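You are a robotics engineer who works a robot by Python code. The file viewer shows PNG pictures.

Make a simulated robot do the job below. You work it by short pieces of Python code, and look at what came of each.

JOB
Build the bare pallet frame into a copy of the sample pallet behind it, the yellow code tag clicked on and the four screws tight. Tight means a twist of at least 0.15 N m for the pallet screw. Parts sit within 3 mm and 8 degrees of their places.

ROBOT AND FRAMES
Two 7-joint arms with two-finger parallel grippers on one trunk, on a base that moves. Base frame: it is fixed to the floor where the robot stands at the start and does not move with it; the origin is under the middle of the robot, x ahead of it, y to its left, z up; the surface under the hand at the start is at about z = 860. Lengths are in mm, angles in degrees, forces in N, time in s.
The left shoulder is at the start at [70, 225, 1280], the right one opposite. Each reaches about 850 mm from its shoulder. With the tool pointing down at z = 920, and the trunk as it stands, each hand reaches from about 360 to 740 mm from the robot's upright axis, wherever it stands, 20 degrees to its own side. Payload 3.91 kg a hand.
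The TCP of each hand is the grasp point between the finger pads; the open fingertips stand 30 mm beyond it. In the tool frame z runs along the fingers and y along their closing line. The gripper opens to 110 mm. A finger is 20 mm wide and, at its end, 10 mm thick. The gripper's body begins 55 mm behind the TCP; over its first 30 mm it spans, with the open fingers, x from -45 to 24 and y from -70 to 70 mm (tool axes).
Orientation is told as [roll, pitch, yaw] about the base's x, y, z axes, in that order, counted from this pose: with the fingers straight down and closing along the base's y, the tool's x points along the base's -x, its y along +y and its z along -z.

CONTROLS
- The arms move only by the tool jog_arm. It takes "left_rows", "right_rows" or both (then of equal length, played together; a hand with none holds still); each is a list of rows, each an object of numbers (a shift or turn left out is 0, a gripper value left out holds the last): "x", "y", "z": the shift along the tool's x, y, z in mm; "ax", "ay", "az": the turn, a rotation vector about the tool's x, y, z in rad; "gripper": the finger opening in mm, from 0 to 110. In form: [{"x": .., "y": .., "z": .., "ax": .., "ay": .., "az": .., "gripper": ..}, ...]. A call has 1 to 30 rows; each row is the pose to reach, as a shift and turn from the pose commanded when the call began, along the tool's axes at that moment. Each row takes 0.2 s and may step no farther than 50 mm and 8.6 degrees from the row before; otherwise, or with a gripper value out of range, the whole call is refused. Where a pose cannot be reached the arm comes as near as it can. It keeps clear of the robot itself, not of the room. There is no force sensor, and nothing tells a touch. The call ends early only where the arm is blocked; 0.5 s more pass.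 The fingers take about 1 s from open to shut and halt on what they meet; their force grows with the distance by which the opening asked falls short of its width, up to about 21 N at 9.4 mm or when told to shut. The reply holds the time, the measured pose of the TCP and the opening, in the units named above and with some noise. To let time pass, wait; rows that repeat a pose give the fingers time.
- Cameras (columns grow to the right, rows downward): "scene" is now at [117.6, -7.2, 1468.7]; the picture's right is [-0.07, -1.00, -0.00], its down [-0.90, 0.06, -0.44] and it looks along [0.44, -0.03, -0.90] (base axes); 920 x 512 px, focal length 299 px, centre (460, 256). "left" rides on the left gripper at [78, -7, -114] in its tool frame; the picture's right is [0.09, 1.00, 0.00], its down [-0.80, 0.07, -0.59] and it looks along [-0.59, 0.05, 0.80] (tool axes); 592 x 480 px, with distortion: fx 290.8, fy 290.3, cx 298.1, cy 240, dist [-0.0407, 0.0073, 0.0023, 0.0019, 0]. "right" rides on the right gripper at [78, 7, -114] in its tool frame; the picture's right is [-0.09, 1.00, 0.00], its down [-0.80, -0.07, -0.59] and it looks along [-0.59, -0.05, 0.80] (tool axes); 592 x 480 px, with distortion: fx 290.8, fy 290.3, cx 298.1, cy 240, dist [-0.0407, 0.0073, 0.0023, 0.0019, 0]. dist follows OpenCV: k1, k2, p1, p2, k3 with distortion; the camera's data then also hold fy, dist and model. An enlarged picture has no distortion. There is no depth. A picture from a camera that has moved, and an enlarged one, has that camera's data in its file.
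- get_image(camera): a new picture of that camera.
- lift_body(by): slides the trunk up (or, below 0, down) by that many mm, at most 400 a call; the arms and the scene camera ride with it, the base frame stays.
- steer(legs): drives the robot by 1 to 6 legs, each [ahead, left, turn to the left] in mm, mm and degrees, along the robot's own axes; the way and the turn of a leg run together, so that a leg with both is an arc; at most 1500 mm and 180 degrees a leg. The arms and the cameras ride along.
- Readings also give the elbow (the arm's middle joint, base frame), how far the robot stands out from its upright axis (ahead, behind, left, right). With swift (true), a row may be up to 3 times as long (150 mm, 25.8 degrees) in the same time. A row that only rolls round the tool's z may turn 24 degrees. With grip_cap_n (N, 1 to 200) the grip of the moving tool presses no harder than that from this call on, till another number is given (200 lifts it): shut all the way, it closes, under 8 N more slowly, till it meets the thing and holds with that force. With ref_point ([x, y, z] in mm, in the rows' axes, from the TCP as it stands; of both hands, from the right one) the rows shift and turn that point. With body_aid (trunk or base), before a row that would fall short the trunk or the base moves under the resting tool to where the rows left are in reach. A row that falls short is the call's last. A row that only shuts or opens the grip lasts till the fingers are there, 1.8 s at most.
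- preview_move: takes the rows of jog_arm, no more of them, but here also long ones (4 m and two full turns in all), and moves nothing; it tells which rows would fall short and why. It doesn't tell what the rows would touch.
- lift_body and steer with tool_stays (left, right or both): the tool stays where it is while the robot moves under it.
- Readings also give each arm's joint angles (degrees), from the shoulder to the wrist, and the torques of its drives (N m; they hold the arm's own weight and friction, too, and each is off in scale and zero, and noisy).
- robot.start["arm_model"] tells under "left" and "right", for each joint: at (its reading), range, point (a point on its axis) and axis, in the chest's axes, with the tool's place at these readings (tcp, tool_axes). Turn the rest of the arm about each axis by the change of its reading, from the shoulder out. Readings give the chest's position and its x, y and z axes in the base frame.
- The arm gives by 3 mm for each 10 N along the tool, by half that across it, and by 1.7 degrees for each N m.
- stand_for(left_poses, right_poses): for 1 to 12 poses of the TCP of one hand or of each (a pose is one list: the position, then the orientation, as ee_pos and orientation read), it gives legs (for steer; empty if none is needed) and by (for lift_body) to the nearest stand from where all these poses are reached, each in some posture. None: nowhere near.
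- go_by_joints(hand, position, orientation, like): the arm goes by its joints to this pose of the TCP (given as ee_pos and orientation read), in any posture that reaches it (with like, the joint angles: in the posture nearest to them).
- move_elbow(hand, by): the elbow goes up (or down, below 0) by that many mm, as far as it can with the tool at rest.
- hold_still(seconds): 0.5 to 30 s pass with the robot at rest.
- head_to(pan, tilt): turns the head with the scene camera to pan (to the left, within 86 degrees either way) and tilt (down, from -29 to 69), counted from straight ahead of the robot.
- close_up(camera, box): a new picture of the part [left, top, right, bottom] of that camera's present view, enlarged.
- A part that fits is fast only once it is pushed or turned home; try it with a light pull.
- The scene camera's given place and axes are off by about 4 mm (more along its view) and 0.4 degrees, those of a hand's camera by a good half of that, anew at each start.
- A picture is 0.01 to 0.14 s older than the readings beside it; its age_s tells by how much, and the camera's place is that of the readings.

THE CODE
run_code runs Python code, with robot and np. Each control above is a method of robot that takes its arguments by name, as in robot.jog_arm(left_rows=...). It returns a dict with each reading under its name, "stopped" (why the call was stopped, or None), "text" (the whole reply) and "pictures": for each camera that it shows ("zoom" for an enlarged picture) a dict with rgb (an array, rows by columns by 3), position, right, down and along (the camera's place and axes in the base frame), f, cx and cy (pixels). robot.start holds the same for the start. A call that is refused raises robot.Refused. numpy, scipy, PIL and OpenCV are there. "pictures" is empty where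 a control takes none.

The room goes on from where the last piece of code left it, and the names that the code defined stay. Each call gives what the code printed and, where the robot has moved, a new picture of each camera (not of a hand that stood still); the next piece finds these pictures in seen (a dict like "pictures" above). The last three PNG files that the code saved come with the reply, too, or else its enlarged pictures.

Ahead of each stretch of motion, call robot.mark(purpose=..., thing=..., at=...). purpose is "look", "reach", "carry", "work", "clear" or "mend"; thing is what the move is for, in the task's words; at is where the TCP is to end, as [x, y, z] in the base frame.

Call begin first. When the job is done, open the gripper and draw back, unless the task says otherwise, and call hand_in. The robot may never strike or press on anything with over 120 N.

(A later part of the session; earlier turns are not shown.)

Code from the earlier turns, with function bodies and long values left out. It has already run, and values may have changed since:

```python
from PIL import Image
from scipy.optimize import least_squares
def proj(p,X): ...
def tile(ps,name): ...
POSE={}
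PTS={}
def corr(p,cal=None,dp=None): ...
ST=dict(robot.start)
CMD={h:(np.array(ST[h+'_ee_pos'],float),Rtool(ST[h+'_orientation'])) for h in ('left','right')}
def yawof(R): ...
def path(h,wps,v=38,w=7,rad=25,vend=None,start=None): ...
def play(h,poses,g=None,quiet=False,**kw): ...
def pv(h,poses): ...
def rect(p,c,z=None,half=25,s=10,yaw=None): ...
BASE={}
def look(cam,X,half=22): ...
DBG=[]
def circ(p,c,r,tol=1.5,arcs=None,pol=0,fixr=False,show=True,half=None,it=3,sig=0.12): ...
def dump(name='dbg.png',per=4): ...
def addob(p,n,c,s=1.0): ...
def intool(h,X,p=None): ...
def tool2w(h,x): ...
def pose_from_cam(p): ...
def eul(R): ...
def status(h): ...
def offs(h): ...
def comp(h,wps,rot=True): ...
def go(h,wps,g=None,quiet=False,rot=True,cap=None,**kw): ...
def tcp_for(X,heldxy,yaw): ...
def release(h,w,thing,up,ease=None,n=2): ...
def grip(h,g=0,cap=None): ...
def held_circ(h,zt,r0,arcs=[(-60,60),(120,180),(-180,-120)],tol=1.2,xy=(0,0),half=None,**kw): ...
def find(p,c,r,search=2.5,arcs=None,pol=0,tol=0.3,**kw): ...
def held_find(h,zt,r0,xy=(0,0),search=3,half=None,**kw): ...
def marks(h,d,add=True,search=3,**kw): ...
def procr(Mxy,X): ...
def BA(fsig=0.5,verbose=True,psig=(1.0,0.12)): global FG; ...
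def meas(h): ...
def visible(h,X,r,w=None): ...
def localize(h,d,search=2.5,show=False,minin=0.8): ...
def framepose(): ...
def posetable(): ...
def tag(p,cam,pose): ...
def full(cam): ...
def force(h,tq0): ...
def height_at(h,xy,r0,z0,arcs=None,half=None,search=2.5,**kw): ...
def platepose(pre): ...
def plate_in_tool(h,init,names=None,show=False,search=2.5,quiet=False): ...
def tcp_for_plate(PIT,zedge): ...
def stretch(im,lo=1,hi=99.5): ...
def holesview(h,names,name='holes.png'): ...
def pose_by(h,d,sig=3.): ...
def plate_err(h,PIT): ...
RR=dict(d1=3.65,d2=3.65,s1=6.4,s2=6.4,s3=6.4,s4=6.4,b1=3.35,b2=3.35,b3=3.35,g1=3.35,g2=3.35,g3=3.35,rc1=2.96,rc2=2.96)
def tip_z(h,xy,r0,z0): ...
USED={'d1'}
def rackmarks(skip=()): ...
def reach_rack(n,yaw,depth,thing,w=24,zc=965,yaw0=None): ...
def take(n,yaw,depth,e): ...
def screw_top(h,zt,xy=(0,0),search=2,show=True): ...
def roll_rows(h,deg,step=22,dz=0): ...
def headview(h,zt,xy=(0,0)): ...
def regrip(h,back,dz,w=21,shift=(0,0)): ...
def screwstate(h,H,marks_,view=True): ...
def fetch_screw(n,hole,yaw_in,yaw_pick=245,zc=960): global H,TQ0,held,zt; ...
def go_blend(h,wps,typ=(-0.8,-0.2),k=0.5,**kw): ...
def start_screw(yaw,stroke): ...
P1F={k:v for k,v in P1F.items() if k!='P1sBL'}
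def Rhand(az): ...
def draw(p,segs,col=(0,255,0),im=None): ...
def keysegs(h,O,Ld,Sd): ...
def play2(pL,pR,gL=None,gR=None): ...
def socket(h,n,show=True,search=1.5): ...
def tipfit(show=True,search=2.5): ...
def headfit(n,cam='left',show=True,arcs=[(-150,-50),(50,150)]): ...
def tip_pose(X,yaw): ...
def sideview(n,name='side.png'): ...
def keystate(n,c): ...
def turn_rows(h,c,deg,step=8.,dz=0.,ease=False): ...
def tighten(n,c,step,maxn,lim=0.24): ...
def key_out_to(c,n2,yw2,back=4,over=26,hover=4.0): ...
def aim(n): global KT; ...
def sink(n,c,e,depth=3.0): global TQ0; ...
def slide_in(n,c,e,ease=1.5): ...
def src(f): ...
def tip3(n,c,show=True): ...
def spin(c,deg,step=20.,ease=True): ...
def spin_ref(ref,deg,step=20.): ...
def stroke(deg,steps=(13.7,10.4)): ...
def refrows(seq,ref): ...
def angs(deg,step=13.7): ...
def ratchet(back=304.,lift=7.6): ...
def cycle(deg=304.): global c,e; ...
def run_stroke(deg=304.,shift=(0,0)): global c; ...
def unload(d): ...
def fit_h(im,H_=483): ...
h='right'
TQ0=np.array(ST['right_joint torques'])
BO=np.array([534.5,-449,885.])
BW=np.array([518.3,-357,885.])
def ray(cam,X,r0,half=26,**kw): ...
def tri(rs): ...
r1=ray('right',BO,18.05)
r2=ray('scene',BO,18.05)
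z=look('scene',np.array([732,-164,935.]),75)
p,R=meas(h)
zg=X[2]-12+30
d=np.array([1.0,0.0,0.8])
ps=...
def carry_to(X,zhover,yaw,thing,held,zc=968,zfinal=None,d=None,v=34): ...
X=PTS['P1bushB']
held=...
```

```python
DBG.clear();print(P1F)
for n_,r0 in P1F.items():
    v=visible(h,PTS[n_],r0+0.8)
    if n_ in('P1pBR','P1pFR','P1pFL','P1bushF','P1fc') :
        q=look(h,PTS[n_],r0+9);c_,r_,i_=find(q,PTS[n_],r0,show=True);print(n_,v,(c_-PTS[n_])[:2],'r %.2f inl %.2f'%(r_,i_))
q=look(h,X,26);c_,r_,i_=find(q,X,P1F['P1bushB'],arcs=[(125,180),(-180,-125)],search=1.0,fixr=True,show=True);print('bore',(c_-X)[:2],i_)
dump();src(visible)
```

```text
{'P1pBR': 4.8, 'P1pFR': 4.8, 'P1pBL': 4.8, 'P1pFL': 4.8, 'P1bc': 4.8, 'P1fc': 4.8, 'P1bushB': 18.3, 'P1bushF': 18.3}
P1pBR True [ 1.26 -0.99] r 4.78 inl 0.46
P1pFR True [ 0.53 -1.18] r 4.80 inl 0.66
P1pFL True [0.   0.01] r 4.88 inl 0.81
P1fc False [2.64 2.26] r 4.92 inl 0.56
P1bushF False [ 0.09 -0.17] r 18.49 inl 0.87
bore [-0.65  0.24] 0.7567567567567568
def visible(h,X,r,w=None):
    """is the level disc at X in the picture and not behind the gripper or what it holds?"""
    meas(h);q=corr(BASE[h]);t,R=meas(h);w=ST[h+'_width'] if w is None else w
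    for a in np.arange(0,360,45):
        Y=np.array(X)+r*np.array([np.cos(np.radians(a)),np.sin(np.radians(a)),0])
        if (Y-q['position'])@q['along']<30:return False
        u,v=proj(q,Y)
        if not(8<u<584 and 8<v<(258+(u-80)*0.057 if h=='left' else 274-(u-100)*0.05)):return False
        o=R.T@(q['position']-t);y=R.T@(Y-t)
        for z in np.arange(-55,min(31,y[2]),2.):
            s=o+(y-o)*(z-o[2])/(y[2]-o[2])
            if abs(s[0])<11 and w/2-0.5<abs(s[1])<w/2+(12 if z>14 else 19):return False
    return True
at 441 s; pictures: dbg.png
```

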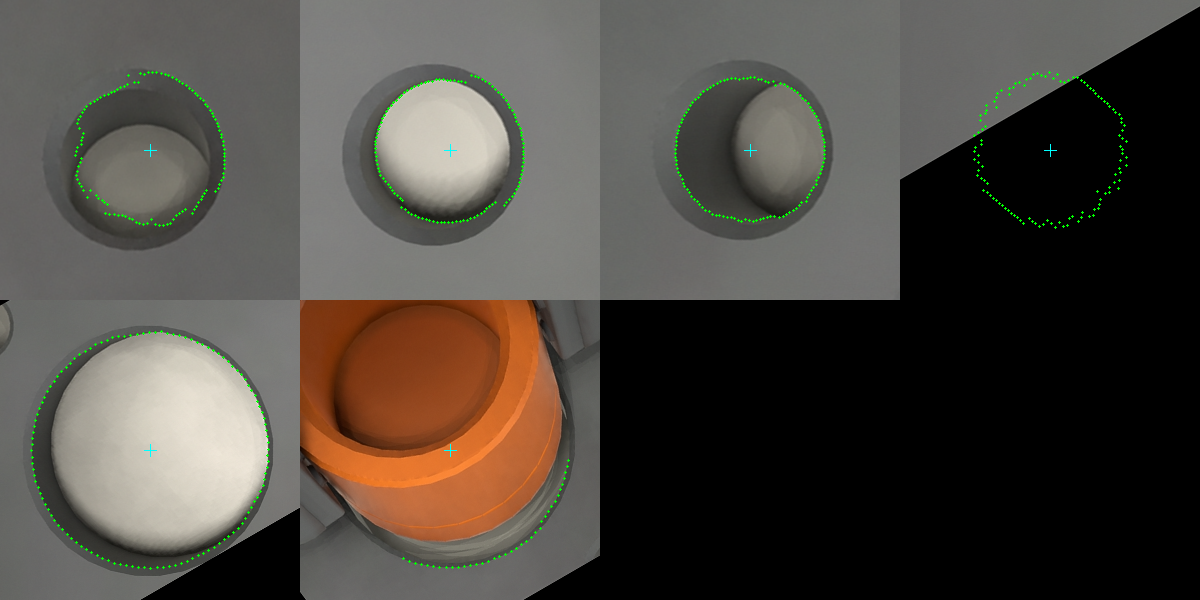

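```python
DBG.clear();C1={}
for n_,r0 in P1F.items():
    PTS['C'+n_[2:]]=PTS[n_]+[0,0,1.0];C1['C'+n_[2:]]=r0+1.0
for n_ in ('CpBR','CpFR','CpFL','CbushF'):
    r0=C1[n_];q=look(h,PTS[n_],r0+9);c_,r_,i_=find(q,PTS[n_],r0,search=1.2,pol=1,show=True);print(n_,(c_-PTS[n_])[:2],'r %.2f inl %.2f'%(r_,i_))
n_='CbushB';q=look(h,PTS[n_],26);c_,r_,i_=find(q,PTS[n_],19.3,arcs=[(125,180),(-180,-125)],search=1.0,pol=1,fixr=True,show=True);print('bore',(c_-PTS[n_])[:2],i_)
dump()
```

```text
CpBR [ 0.36 -0.01] r 5.88 inl 0.89
CpFR [ 0.24 -0.17] r 5.89 inl 1.00
CpFL [-0.    0.02] r 5.89 inl 0.95
CbushF [ 0.07 -0.15] r 19.48 inl 1.00
bore [0.12 0.05] 1.0
at 441 s; pictures: dbg.png
```

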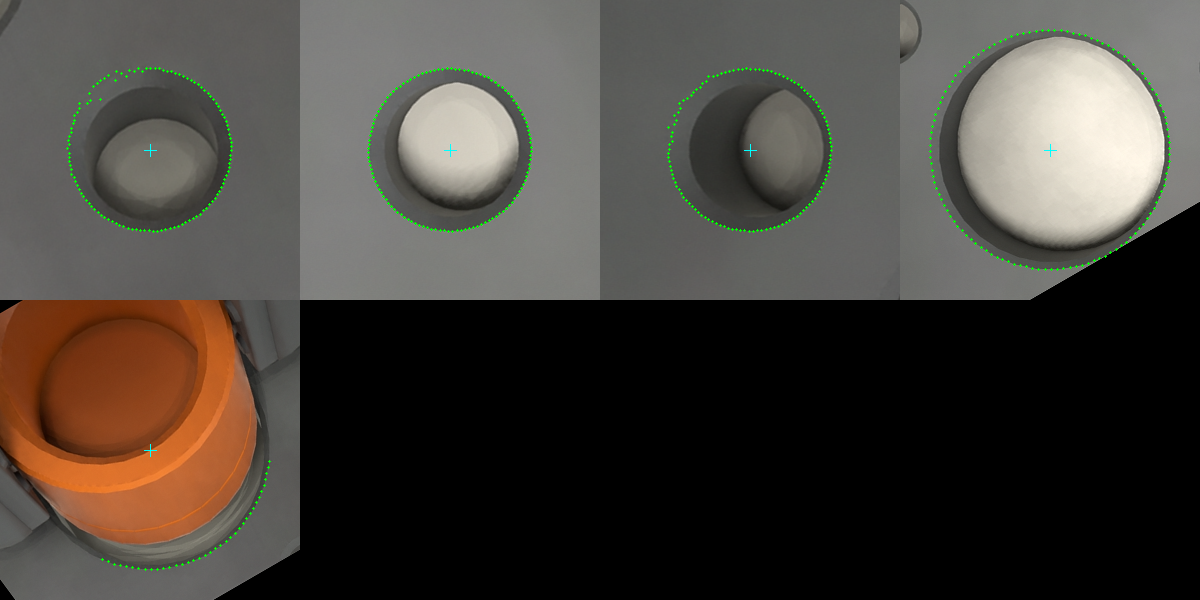

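```python
C1={k:(5.88 if v<10 else 19.45) for k,v in C1.items()}
def loc2(h,d=None,search=2.5,show=False,minin=0.8):
    d=C1 if d is None else d;meas(h);key=BASE[h]['pose'];got=[]
    for n,r0 in d.items():
        if not visible(h,PTS[n],r0+0.3):continue
        q=look(h,PTS[n],r0+9);c,r,i=find(q,PTS[n],r0,search=search,show=show,pol=1)
        if i>minin and abs(r-r0)<0.1+0.008*r0:got.append((q,n,*map(float,proj(corr(q),c)),1.5))
    if not got:print('no landmark');return []
    f=lambda x:np.concatenate([(proj(corr(o[0],None,x),PTS[o[1]])-o[2:4])/o[4] for o in got]+[x/np.repeat((1.0,0.12),3)])
    s=least_squares(f,POSE.get(key,np.zeros(6)),loss='soft_l1',f_scale=2.);POSE[key]=s.x
    print('loc',key,[o[1] for o in got],s.x,'max res %.1f px'%(np.abs(s.fun[:-6]).max()*1.5));return got
def descend(dxy,ztrue,steps):
    global TQ0
    TQ0=np.array(ST[h+'_joint torques']);pc_,Rc_=CMD[h];dz=meas(h)[0][2]-ztrue;d=np.r_[dxy[:2],0]
    zs=np.linspace(0,1,steps+1)[1:]
    play(h,[(pc_+d-[0,0,dz*a],Rc_) for a in zs],quiet=True)
C1.pop('CbushB');loc2(h)
e=(X-tool2w(h,[held[0],held[1],42]));print(e)
o0=offs(h)[0].copy();descend(e,933.2,6);loc2(h);status(h);print('F',force(h,TQ0),'held up',offs(h)[0]-o0)
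DBG.clear();held=held_find(h,18,18.05,xy=held[:2],arcs=[(-50,50),(130,180),(-180,-130)]);height_at(h,X[:2],18.05,917,arcs=[(-50,50),(130,180),(-180,-130)]);dump()
```

```text
loc r212 ['CpBR', 'CpFR', 'CpFL'] [-0.11 -0.38 -0.61 -0.02  0.01 -0.12] max res 0.8 px
[-0.48  0.16 -6.87]
loc r213 ['CpBR', 'CpFR', 'CpFL'] [-0.09 -0.1  -0.43 -0.01  0.01 -0.11] max res 0.6 px
right t 442.8 true [ 456.75 -159.39  932.96] [-0.26 -0.16 34.79] w 34.8 | true-cmd [1.42 0.93 1.24] [-0.12 -0.28 -0.21] | read-cmd [1.97 0.22 0.98] 
    q [82.9, 18.8, -106.8, 84.2, -70.2, -5.2, 120.6] tq [17.07, 0.23, 6.79, 1.43, 0.01, 0.47, -0.05] chest z 1339.1 stopped None
F [ 1.76 -0.46  0.05] held up [ 0.05  0.63 -0.24]
held [ 1.52 -0.11 18.  ] r 18.12 inl 1.00
height 915.50 side 0.52 r 18.04 inl 1.00
at 443 s; pictures: scene, right, dbg.png
```

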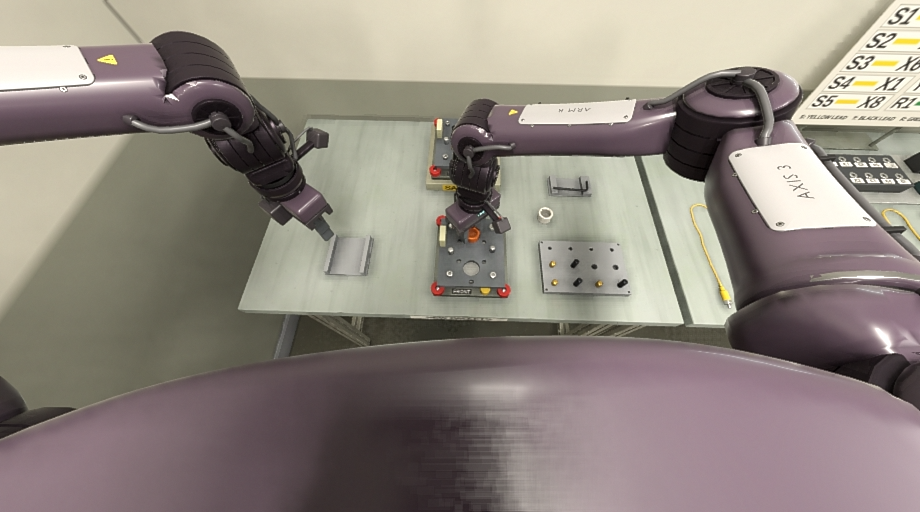

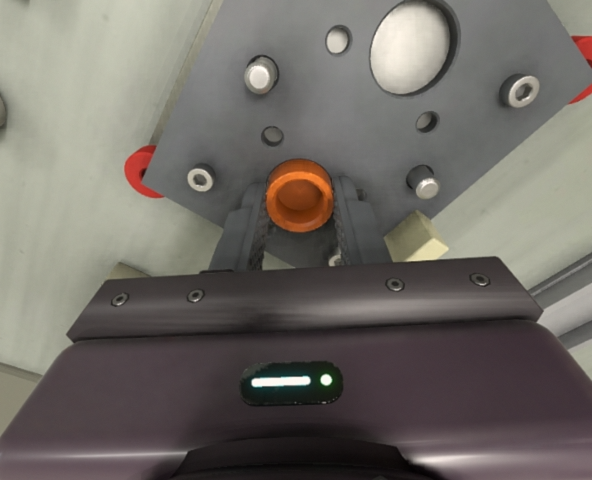

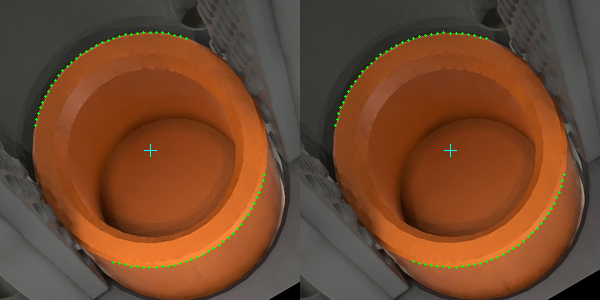

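```python
P1F.pop('P1bushB')
release(h,50,'orange bush',up=28)
p,R=meas(h);X=PTS['white'];zg=X[2]-10.5+30
robot.mark(purpose='reach',thing='white bush',at=[float(X[0]),float(X[1]),float(zg)])
d=np.array([1.4,1.2,1.0]);pc_,Rc_=CMD[h]
ps=path(h,[(pc_[0],pc_[1],964,Rc_),(X[0]-d[0],X[1]-d[1],960,35.),(X[0]-d[0],X[1]-d[1],zg-d[2],35.)],v=34,w=8,rad=16)
print(len(ps),pv(h,ps))
play(h,ps)
DBG.clear();x=held_find(h,19.5,18.05,xy=intool(h,X)[:2],search=4,arcs=[(-50,50),(130,180),(-180,-130)]);dump()
```

```text
11 every row is in reach
right t 446.5 true [ 517.81 -356.91  903.33] [-0.13 -0.05 34.91] w 49.8 | true-cmd [1.21 0.59 1.83] [-0.08 -0.11 -0.09] | read-cmd [1.5 0.8 1.6] 
    q [82.5, 37.0, -112.1, 72.7, -62.6, 1.6, 92.3] tq [18.54, 1.36, 6.07, -0.32, 0.0, 0.09, -0.05] chest z 1340.0 stopped None
held [-0.23  0.48 19.5 ] r 18.04 inl 1.00
at 446 s; pictures: scene, right, dbg.png
```

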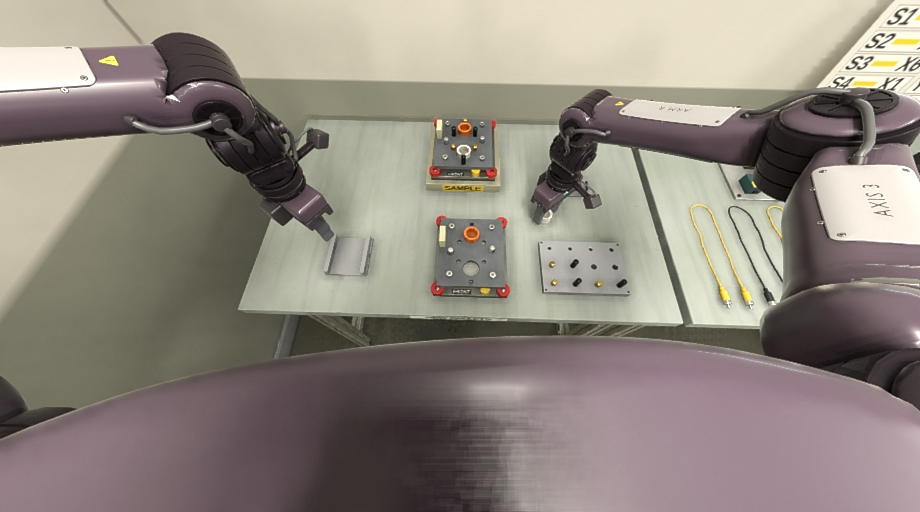

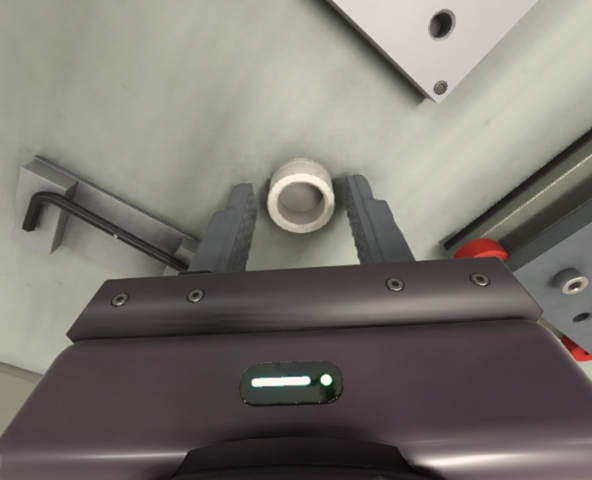

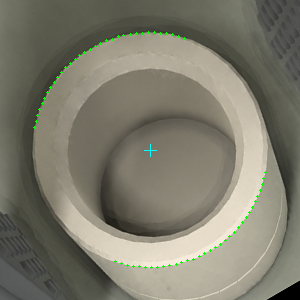

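```python
za=look('scene',np.array([732,-164,935.]),70);zb=look('scene',np.array([416,-157,905.]),85);tile([za['rgb'][:,200:720],zb['rgb'][:,200:720]],'cmp.png')
grip(h);print('width',ST['right_width'])
DBG.clear();zt=19.5;held=held_find(h,zt,18.05,xy=(0,0),arcs=[(-50,50),(130,180),(-180,-130)])
X=PTS['P1bushF'];print(X)
if 33<ST['right_width']<37 and carry_to(X,949.5,35.,'white bush',held,zc=970,zfinal=935,d=(1.3,0.6,1.5)):
    C1.pop('CbushF');loc2(h);status(h)
    held=held_find(h,zt,18.05,xy=held[:2],arcs=[(-50,50),(130,180),(-180,-130)])
    print('bore in tool',intool(h,X));tip_z(h,held,18.05,43)
    n_='CbushF';q=look(h,PTS[n_],26);c_,r_,i_=find(q,PTS[n_],19.45,arcs=[(125,180),(-180,-125)],search=1.0,pol=1,fixr=True,show=True);print('bore',(c_-PTS[n_])[:2],i_)
dump()
```

```text
width 34.5
held [ 0.2  -0.07 19.5 ] r 18.04 inl 1.00
[ 372.14 -151.9   900.53]
loc r217 ['Cfc'] [-0.05  0.3   0.07  0.01  0.    0.  ] max res 0.1 px
right t 451.7 true [ 372.93 -151.49  949.29] [-0.06  0.05 34.83] w 34.5 | true-cmd [1.97 0.84 1.29] [-0.08  0.   -0.17] | read-cmd [2.94 0.33 0.6 ] 
    q [86.0, 21.9, -109.7, 103.7, -70.3, -8.7, 136.0] tq [16.29, 0.28, 7.17, 1.55, -0.17, 0.18, 0.04] chest z 1338.5 stopped None
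held [ 0.17 -0.06 19.5 ] r 18.04 inl 1.00
bore in tool [ 0.84  0.17 48.76]
rim at [-0.21 -0.05 43.  ] -> if upright [ 0.17 -0.03 42.21] inl 0.92
bore [ 0.09 -0.02] 1.0
at 452 s; pictures: scene, right, cmp.png, dbg.png
```

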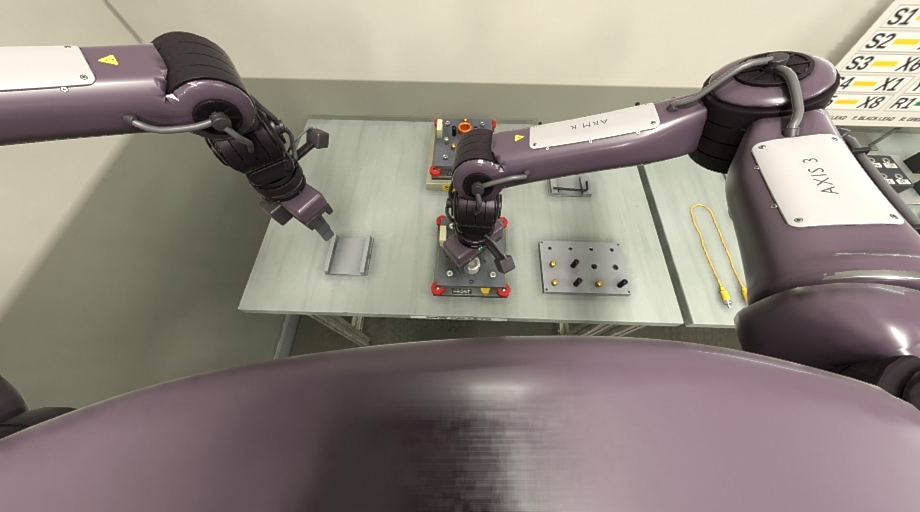

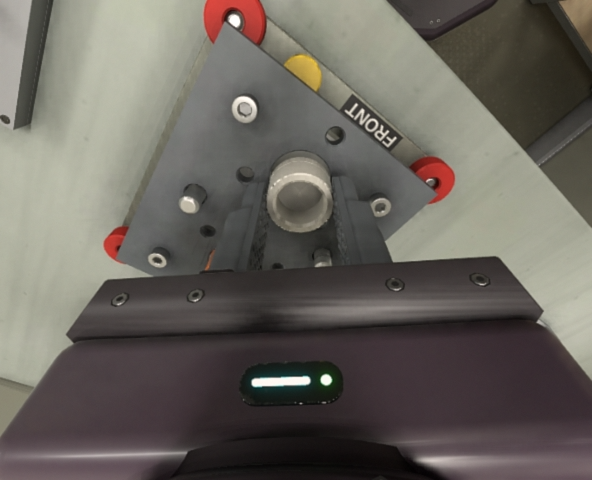

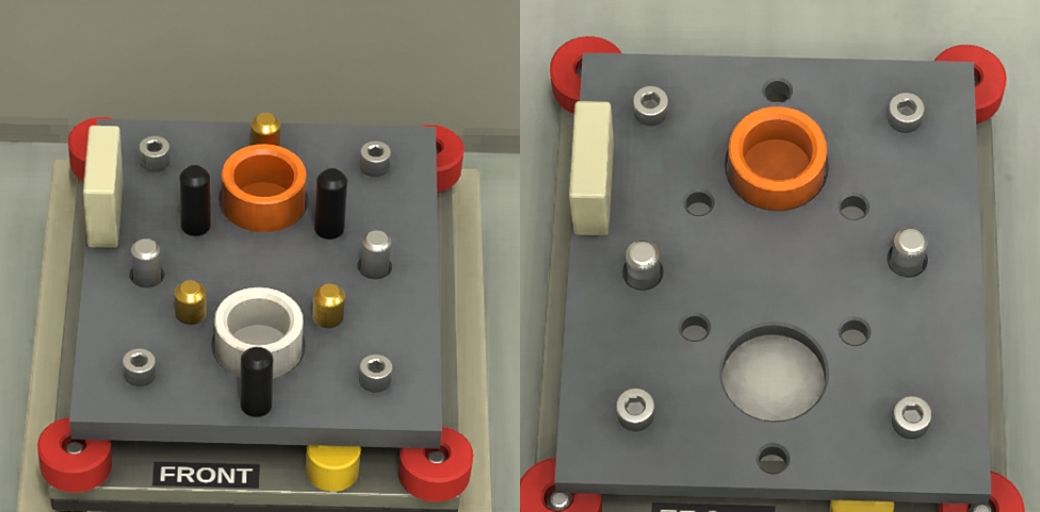

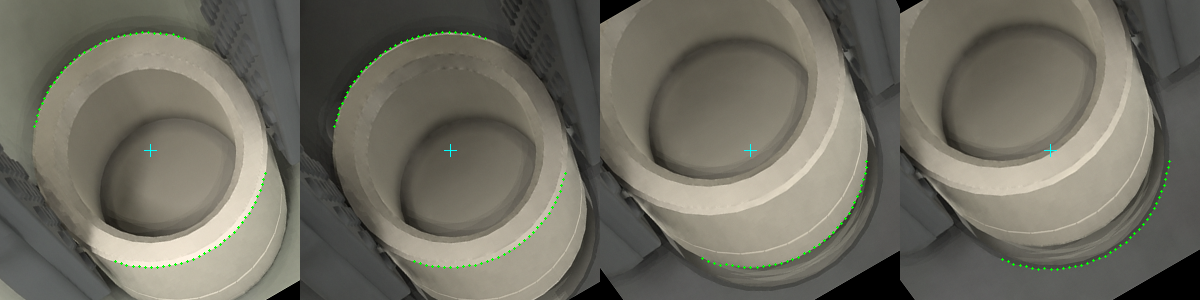

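```python
e=(X-tool2w(h,[held[0],held[1],43]));print(e)
o0=offs(h)[0].copy();descend(e,933.0,6);loc2(h);status(h);print('F',force(h,TQ0),'held up',offs(h)[0]-o0)
DBG.clear();held=held_find(h,zt,18.05,xy=held[:2],arcs=[(-50,50),(130,180),(-180,-130)]);height_at(h,X[:2],18.05,915.5,arcs=[(-50,50),(130,180),(-180,-130)]);dump()
print({k:PTS[k] for k in('g1','g2','g3','b1','b2','b3')},RR,USED)
```

```text
[-0.68 -0.19 -5.76]
loc r218 ['Cfc'] [ 0.16 -0.62 -0.14 -0.02 -0.   -0.01] max res 0.1 px
right t 453.1 true [ 372.06 -151.94  934.32] [-0.12 -0.02 34.95] w 34.5 | true-cmd [1.78 0.58 2.61] [-0.09 -0.09 -0.05] | read-cmd [1.42 0.92 2.09] 
    q [84.3, 21.6, -110.6, 102.3, -68.9, -10.1, 134.8] tq [13.35, -0.22, 5.24, 0.64, 0.11, -0.09, -0.06] chest z 1338.6 stopped None
F [-1.47 -2.02 10.77] held up [-0.18 -0.25  1.32]
held [ 0.17 -0.09 19.5 ] r 18.06 inl 1.00
height 914.39 side 0.13 r 18.11 inl 1.00
{'g1': array([ 375.36, -343.72,  890.27]), 'g2': array([ 329.58, -338.78,  890.29]), 'g3': array([ 318.72, -438.54,  890.31]), 'b1': array([ 370.04, -393.43,  904.33]), 'b2': array([ 324.37, -388.52,  904.4 ]), 'b3': array([ 313.42, -487.5 ,  904.4 ])} {'d1': 3.65, 'd2': 3.65, 's1': 6.4, 's2': 6.4, 's3': 6.4, 's4': 6.4, 'b1': 3.35, 'b2': 3.35, 'b3': 3.35, 'g1': 3.35, 'g2': 3.35, 'g3': 3.35, 'rc1': 2.96, 'rc2': 2.96} {'s1', 's3', 's2', 'd2', 's4', 'd1'}
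at 453 s; pictures: scene, right, dbg.png
```

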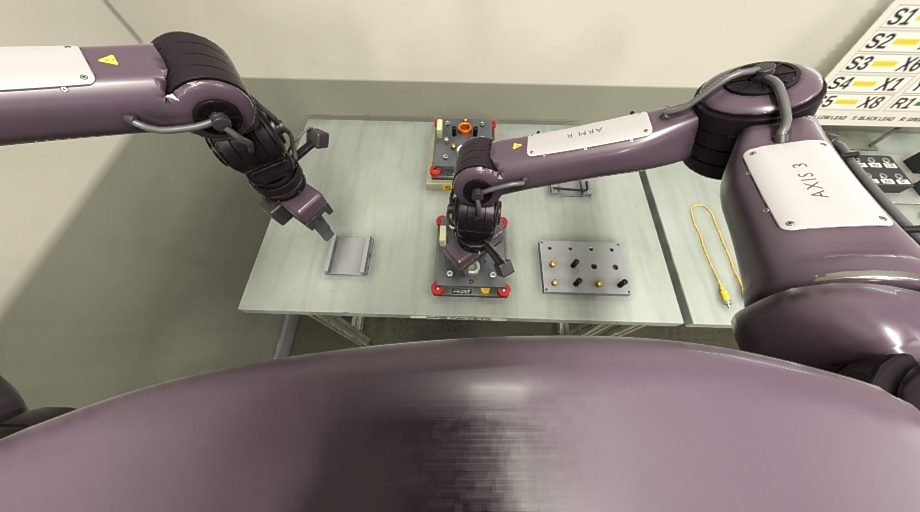

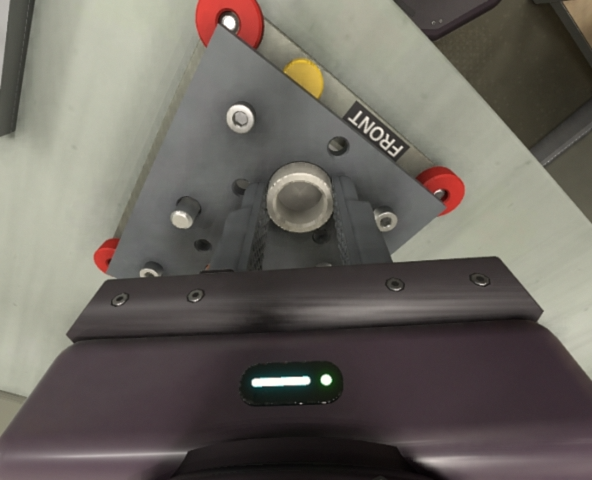

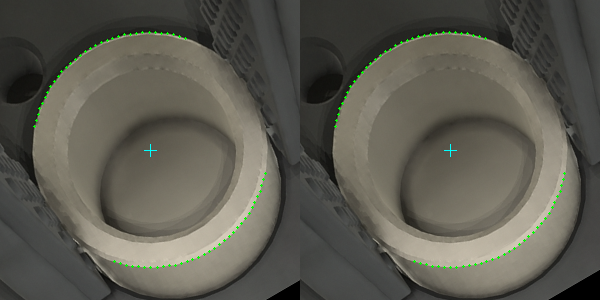

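```python
P1F.pop('P1bushF')
release(h,48,'white bush',up=30,ease=1.5)
def reach_pin(n,yaw,depth,thing,w=24,zc=968,d=(1.3,0.6,1.3)):
    X=PTS[n];zg=X[2]-depth+30;pc_,Rc_=CMD[h];d=np.array(d)
    robot.mark(purpose='reach',thing=thing,at=[float(X[0]),float(X[1]),float(zg)])
    ps=path(h,[(pc_[0],pc_[1],zc,Rc_),(X[0]-d[0],X[1]-d[1],zc-8,yaw),(X[0]-d[0],X[1]-d[1],zg-d[2]+0.5,yaw)],v=34,w=8,rad=16)
    t=pv(h,ps)
    if 'every row' not in t:print(t);return None
    play(h,ps,g={3:w} if abs(ST['right_width']-w)>3 else None,quiet=True)
    localize(h,rackmarks([n]),minin=0.7);status(h);e=intool(h,X);print(n,'in tool',e)
    held_find(h,e[2],3.35,xy=e[:2],search=2.5,show=True);return e
DBG.clear();e=reach_pin('g1',53.8,11,'gold pin');dump()
```

```text
localize r220 ['b1', 'b2', 'g2'] [ 0.46 -0.28 -0.53 -0.02  0.03  0.09] max res 1.8 px
right t 456.5 true [ 374.22 -344.34  909.62] [-0.08  0.06 53.88] w 23.8 | true-cmd [ 0.16 -0.02  1.15] [-0.09 -0.03  0.08] | read-cmd [-0.46 -0.38  0.73] 
    q [88.1, 52.9, -121.1, 108.6, -59.2, -11.2, 89.0] tq [13.85, 1.2, 5.92, 1.58, -0.17, 0.12, 0.05] chest z 1338.8 stopped None
g1 in tool [-1.19 -0.53 19.35]
held [-2.55  0.64 19.35] r 3.56 inl 0.57
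at 456 s; pictures: scene, right, dbg.png
```

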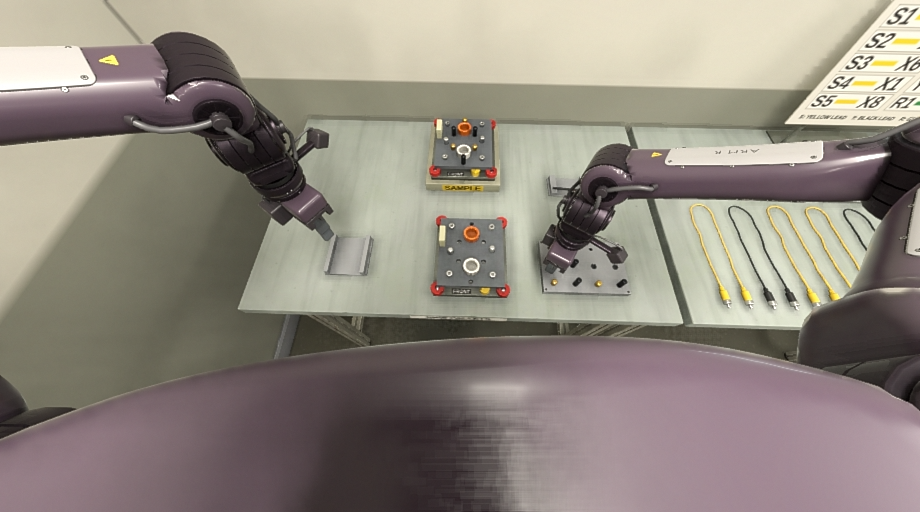

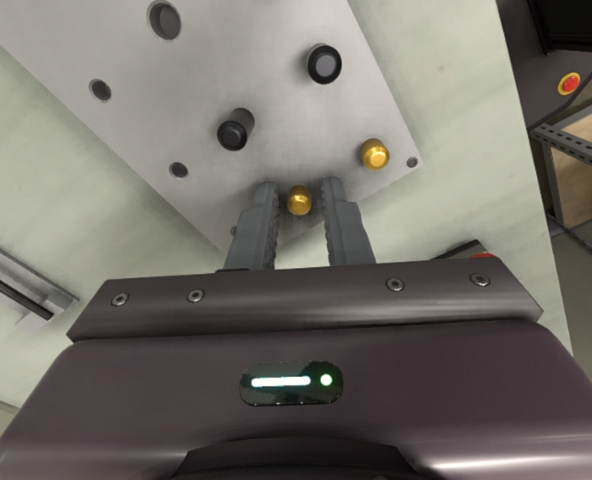

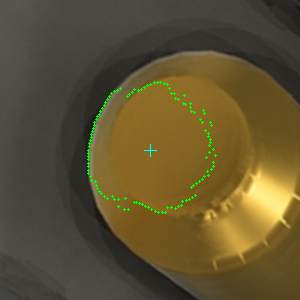

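```python
grip(h);print('width',ST['right_width']);USED.add('g1')
DBG.clear();zt=float(intool(h,PTS['g1'])[2]);held=held_find(h,zt,3.35,xy=(e[0],-0.1),search=0.9,show=True)
X=PTS['P1pFL'];yaw=53.8
def carry_pin(X,yaw,thing,held,Lh,zc,d=(1.5,0.6,1.4),hover=4.5,shank=9.5):
    p,R=meas(h);xy=tcp_for(X,held,yaw);d=np.array(d);zs=901.5+Lh+held[2]
    robot.mark(purpose='carry',thing=thing,at=[float(xy[0]),float(xy[1]),float(zs)])
    pc_,Rc_=CMD[h];zh=zs+shank+hover
    ps=path(h,[(pc_[0],pc_[1],pc_[2]+7,Rc_)],v=7)[:-1]+path(h,[(pc_[0],pc_[1],zc,Rc_),(xy[0]-d[0],xy[1]-d[1],zc,yaw),(xy[0]-d[0],xy[1]-d[1],zh-d[2],yaw)],v=34,w=8,rad=18,start=(pc_+[0,0,7],Rc_))
    t=pv(h,ps)
    if 'every row' not in t:print(t);return False
    play(h,ps,quiet=True);return True
if 10<ST['right_width']<14 and carry_pin(X,yaw,'gold pin',held,13.8,976):
    loc2(h);status(h)
    held=held_find(h,zt,3.35,xy=held[:2],search=0.9,show=True);print('hole in tool',intool(h,X))
    q=look(h,tool2w(h,[held[0],held[1],zt+16]),16);Image.fromarray(stretch(q['rgb'])).save('side.png')
dump()
```

```text
width 11.6
held [-1.38 -0.8  20.28] r 3.31 inl 0.47
loc r222 ['CpFR', 'Cfc'] [ 1.22  0.24 -0.32  0.01 -0.04 -0.03] max res 0.4 px
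right t 461.3 true [ 391.54 -125.13  948.23] [-0.03 -0.04 53.72] w 11.6 | true-cmd [2.87 1.38 0.05] [ 0.01 -0.04 -0.08] | read-cmd [ 1.72  0.11 -0.28] 
    q [86.9, 16.1, -110.4, 97.2, -69.3, -5.8, 116.6] tq [17.09, 0.62, 6.95, 0.92, -0.09, 0.1, -0.02] chest z 1339.5 stopped None
held [-2.56 -0.25 20.28] r 3.84 inl 0.72
hole in tool [ 0.08 -0.13 47.7 ]
at 461 s; pictures: scene, right, side.png, dbg.png
```

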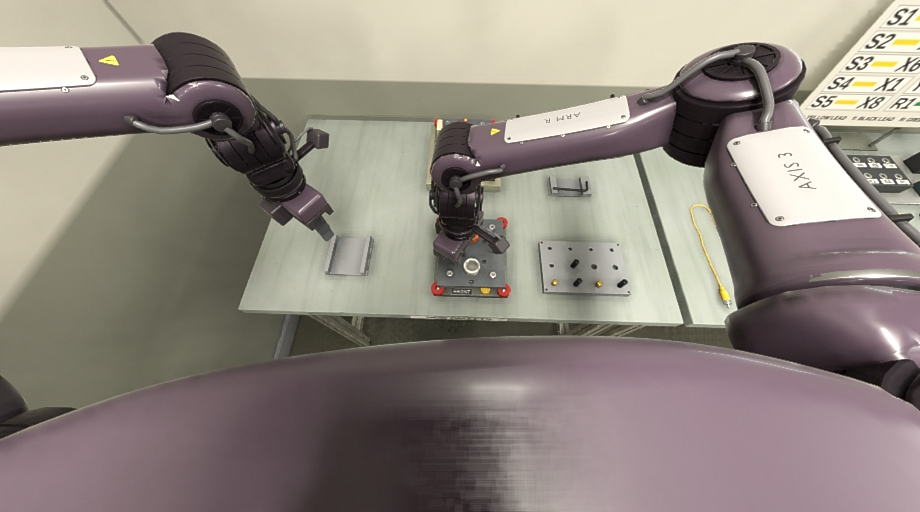

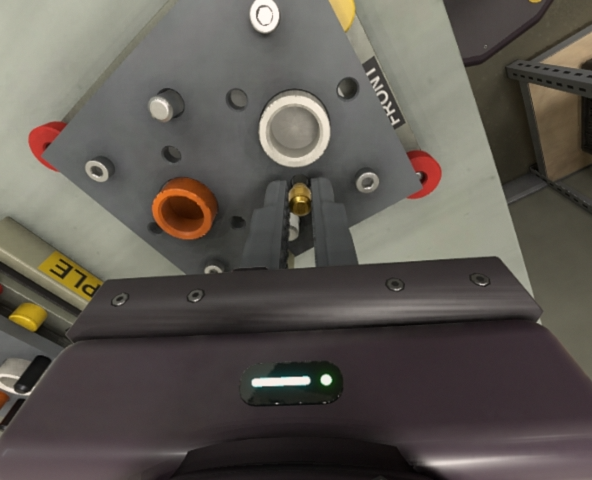

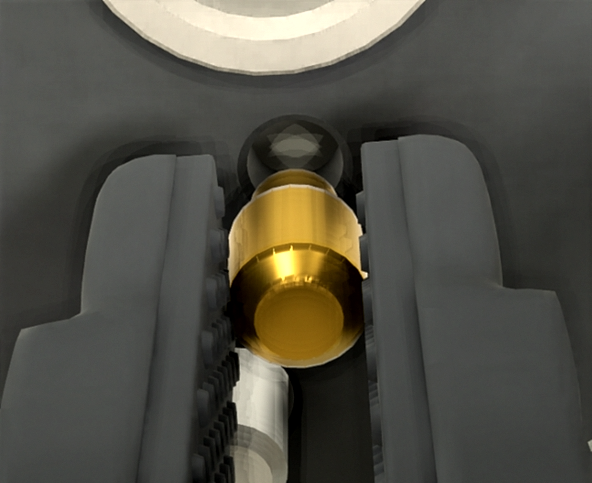

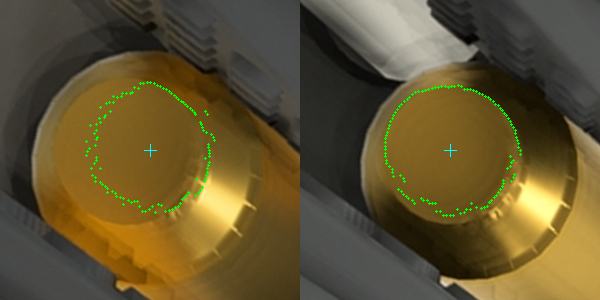

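```python
def rim(z,r0,xy,arcs=[(130,180),(-180,-130)],search=2.0,**kw):
    Xp=tool2w(h,[xy[0],xy[1],z]);q=look(h,Xp,14);c_,r_,i_=find(q,Xp,r0,arcs=arcs,search=search,fixr=True,show=True,**kw);x=intool(h,c_);print('rim z %.1f r %.1f'%(z,r0),x[:2],'inl %.2f'%i_);return x
DBG.clear();zt=19.7
a_=rim(zt+13.8,6.5,(-1.5,-0.1))
b_=rim(zt+4.5,6.5,(-1.5,-0.1),arcs=[(-45,45)])
c2=rim(zt+13.8+8,4.5,(-1.5,-0.1),arcs=[(140,180),(-180,-140)],search=1.5)
n_='CpFL';q=look(h,PTS[n_],14);c_,r_,i_=find(q,PTS[n_],5.88,arcs=[(100,180),(-180,-100)],search=1.0,pol=1,fixr=True,show=True);print('hole',(c_-PTS[n_])[:2],i_,intool(h,c_))
dump()
```

```text
rim z 33.5 r 6.5 [-1.74 -0.13] inl 0.85
rim z 24.2 r 6.5 [-3.32 -0.09] inl 0.81
rim z 41.5 r 4.5 [-3.52 -0.3 ] inl 0.78
hole [-0.07  0.09] 0.7169811320754716 [ 0.05 -0.03 46.7 ]
at 461 s; pictures: dbg.png
```

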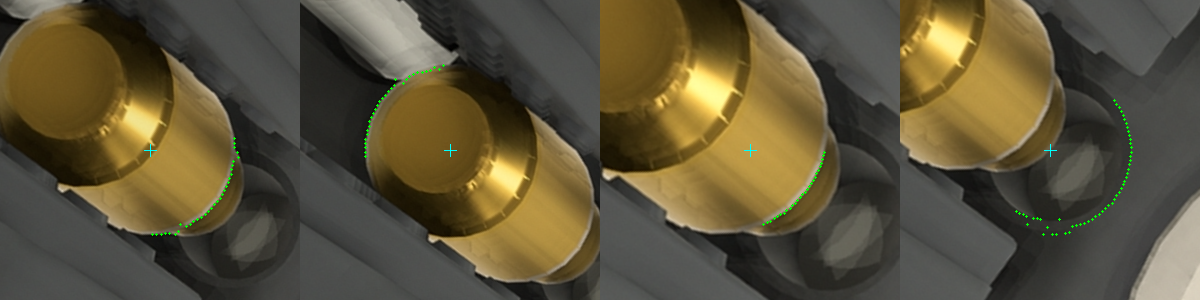

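```python
held=np.array([-1.8,-0.15,zt])
e=(X-tool2w(h,[held[0],held[1],42]));print(e)
o0=offs(h)[0].copy();descend(e,939.5,4);T0=TQ0.copy();loc2(h);up=offs(h)[0]-o0;F=force(h,T0);print('F',F,'held up',up,'hole in tool',intool(h,X))
if up[2]<1.6:
    descend(np.zeros(3),933.3,3);loc2(h);print('F',force(h,T0),'held up',offs(h)[0]-o0,'hole in tool',intool(h,X));status(h)
DBG.clear();rim(zt+13.8,6.5,held)
q=look(h,tool2w(h,[held[0],held[1],zt+12]),16);Image.fromarray(stretch(q['rgb'])).save('side.png')
```

```text
[-1.12 -1.51 -5.7 ]
loc r223 ['CpFR', 'Cfc'] [ 0.16  0.07 -0.03  0.01  0.   -0.07] max res 0.8 px
F [ 0.44 -0.55  6.25] held up [-0.39  0.03  1.33] hole in tool [-1.97 -0.44 40.31]
loc r224 ['CpFR', 'Cfc'] [-0.36  0.76  0.11  0.03  0.02 -0.05] max res 0.7 px
F [ 1.61 -0.53  9.13] held up [-0.34 -0.1   2.24] hole in tool [-1.93 -0.3  33.69]
right t 463.3 true [ 390.08 -126.74  934.2 ] [-0.15 -0.29 53.73] w 11.6 | true-cmd [2.53 1.28 2.28] [ 0.15 -0.29 -0.07] | read-cmd [ 3.55 -0.88  1.48] 
    q [85.3, 16.2, -111.3, 96.4, -67.8, -7.3, 115.7] tq [13.3, -0.05, 4.43, 1.1, -0.44, 0.39, -0.04] chest z 1339.6 stopped None
rim z 33.5 r 6.5 [-2.1   0.13] inl 0.88
at 463 s; pictures: scene, right, side.png
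```

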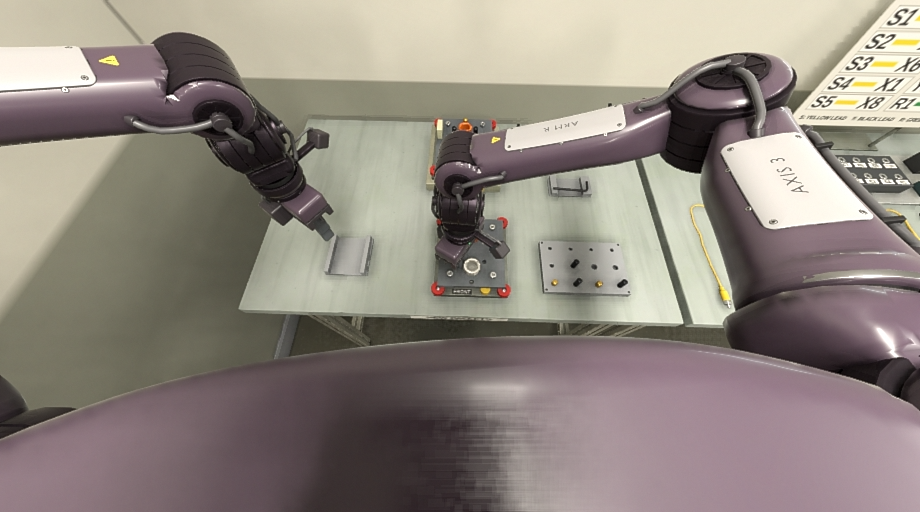

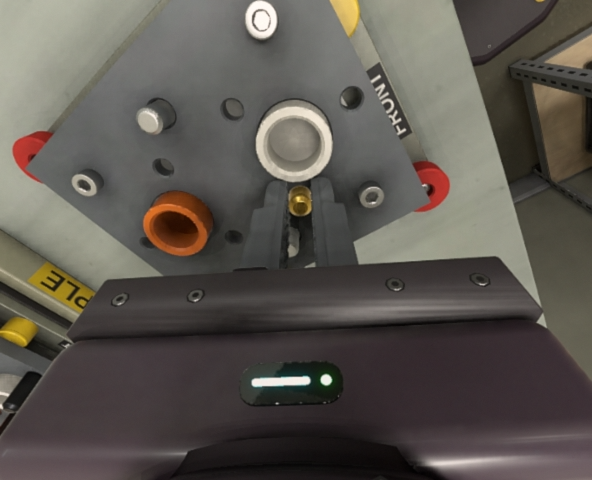

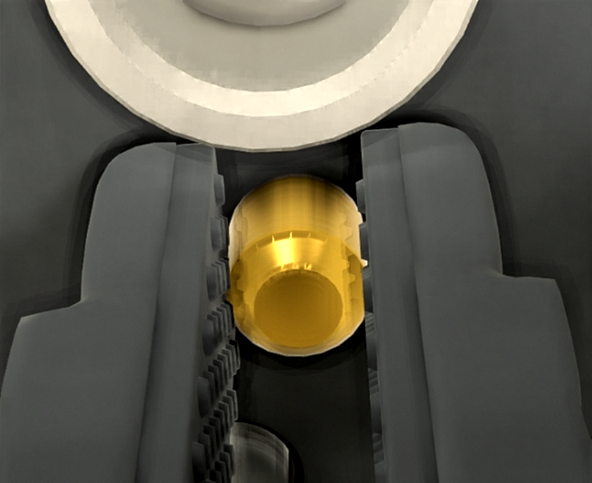

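```python
C1.pop('CpFL');P1F.pop('P1pFL')
release(h,24,'gold pin',up=30,ease=1.6)
def reach_pin(n,yaw,depth,thing,w=24,zc=968,d=(0.6,0.3,1.2)):
    X=PTS[n];zg=X[2]-depth+30;pc_,Rc_=CMD[h];d=np.array(d)
    robot.mark(purpose='reach',thing=thing,at=[float(X[0]),float(X[1]),float(zg)])
    ps=path(h,[(pc_[0],pc_[1],zc,Rc_),(X[0]-d[0],X[1]-d[1],zc-6,yaw),(X[0]-d[0],X[1]-d[1],zg-d[2]+0.3,yaw)],v=34,w=8,rad=16)
    t=pv(h,ps)
    if 'every row' not in t:print(t);return None
    play(h,ps,g={3:w} if abs(ST['right_width']-w)>3 else None,quiet=True)
    localize(h,rackmarks([n]),minin=0.7);status(h);e=intool(h,X);print(n,'in tool',e)
    Lh=X[2]-876.5;rim(e[2]+Lh,6.5,e,arcs=[(110,180),(-180,-110)]);held_find(h,e[2],3.35,xy=e[:2],search=1.2,show=True);return e
DBG.clear();e=reach_pin('b1',53.8,18,'black pin');dump()
```

```text
localize r226 ['b2', 'g2', 'g3', 'rc2'] [ 0.23 -0.18 -0.44  0.01  0.01  0.22] max res 3.1 px
right t 467.7 true [ 370.3  -393.54  916.71] [-0.18 -0.19 53.92] w 23.8 | true-cmd [0.86 0.19 1.29] [ 0.05 -0.26  0.12] | read-cmd [ 0.46 -0.47  0.97] 
    q [88.8, 61.6, -121.3, 108.7, -59.0, -10.6, 80.4] tq [11.92, 0.24, 6.04, 1.27, -0.15, 0.05, 0.04] chest z 1341.9 stopped None
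b1 in tool [ 0.1   0.31 12.39]
rim z 40.2 r 6.5 [-0.03  0.28] inl 0.91
held [-0.85 -0.02 12.39] r 3.33 inl 0.47
at 468 s; pictures: scene, right, dbg.png
```

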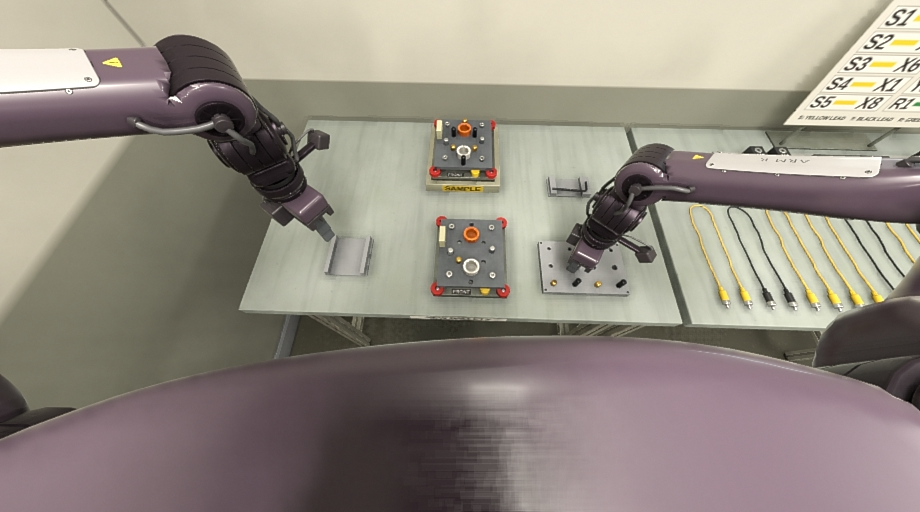

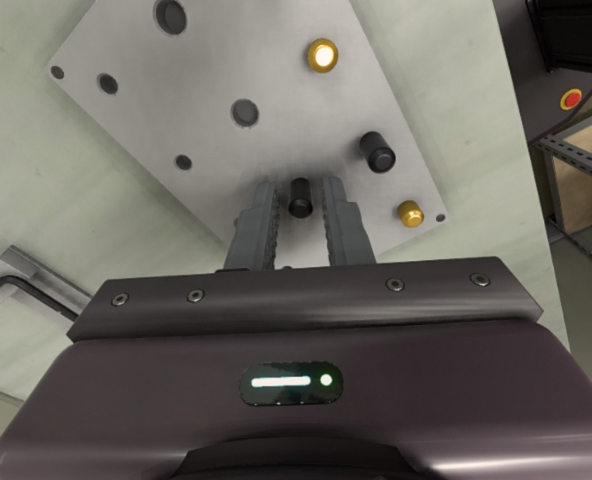

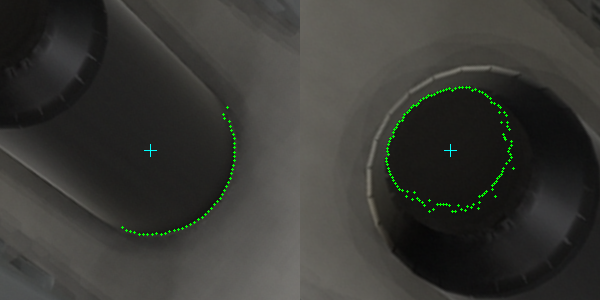

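```python
def take_pin(n,e):
    global zt,Lh
    grip(h);print('width',ST['right_width']);USED.add(n);localize(h,rackmarks([n]),minin=0.7)
    x=intool(h,PTS[n]);zt=float(x[2]);Lh=PTS[n][2]-876.5;r_=rim(zt+Lh,6.5,(x[0],0),arcs=[(125,180),(-180,-125)],search=1.5);print('by map',x)
    return np.array([(r_[0]*2+x[0])/3,r_[1],zt])
def hover_check(name):
    global held
    loc2(h);status(h);X=PTS['P1'+name];print('hole in tool',intool(h,X))
    r_=rim(zt+Lh,6.5,held,arcs=[(130,180),(-180,-130)],search=1.3)
    n_='C'+name;q=look(h,PTS[n_],14);c_,r2,i_=find(q,PTS[n_],5.88,arcs=[(100,180),(-180,-100)],search=1.0,pol=1,fixr=True,show=True);print('hole edge',(c_-PTS[n_])[:2],'inl %.2f'%i_)
    q=look(h,tool2w(h,[held[0],held[1],zt+Lh]),18);Image.fromarray(stretch(q['rgb'])).save('side.png');return r_
DBG.clear();held=take_pin('b1',e);print(held)
name='pBR';X=PTS['P1'+name]
if 10<ST['right_width']<14 and carry_pin(X,53.8,'black pin',held,Lh,984,d=(2.0,0.8,0.8),hover=3.5):
    r_=hover_check(name)
dump()
```

```text
width 11.8
localize r227 ['b2', 'g2', 'g3', 'rc2'] [ 0.19 -0.17 -0.42  0.01  0.01  0.21] max res 3.2 px
rim z 40.4 r 6.5 [-0.15 -0.05] inl 1.00
by map [ 0.01  0.43 12.58]
[-0.09 -0.05 12.58]
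loc r228 ['CpFR', 'Cfc'] [ 0.01  0.72 -0.58  0.02 -0.01 -0.05] max res 0.6 px
right t 472.2 true [ 436.21 -187.23  955.16] [-0.06 -0.22 53.72] w 11.8 | true-cmd [2.15 1.23 1.05] [ 0.14 -0.18 -0.08] | read-cmd [2.14 0.06 0.49] 
    q [89.2, 24.7, -111.8, 94.7, -67.9, -2.8, 105.7] tq [17.84, 0.53, 6.86, 0.28, 0.0, 0.09, -0.04] chest z 1340.7 stopped None
hole in tool [ 0.55 -0.11 54.63]
rim z 40.4 r 6.5 [ 0.21 -0.03] inl 0.70
hole edge [0.06 0.1 ] inl 0.96
at 472 s; pictures: scene, right, side.png, dbg.png
```

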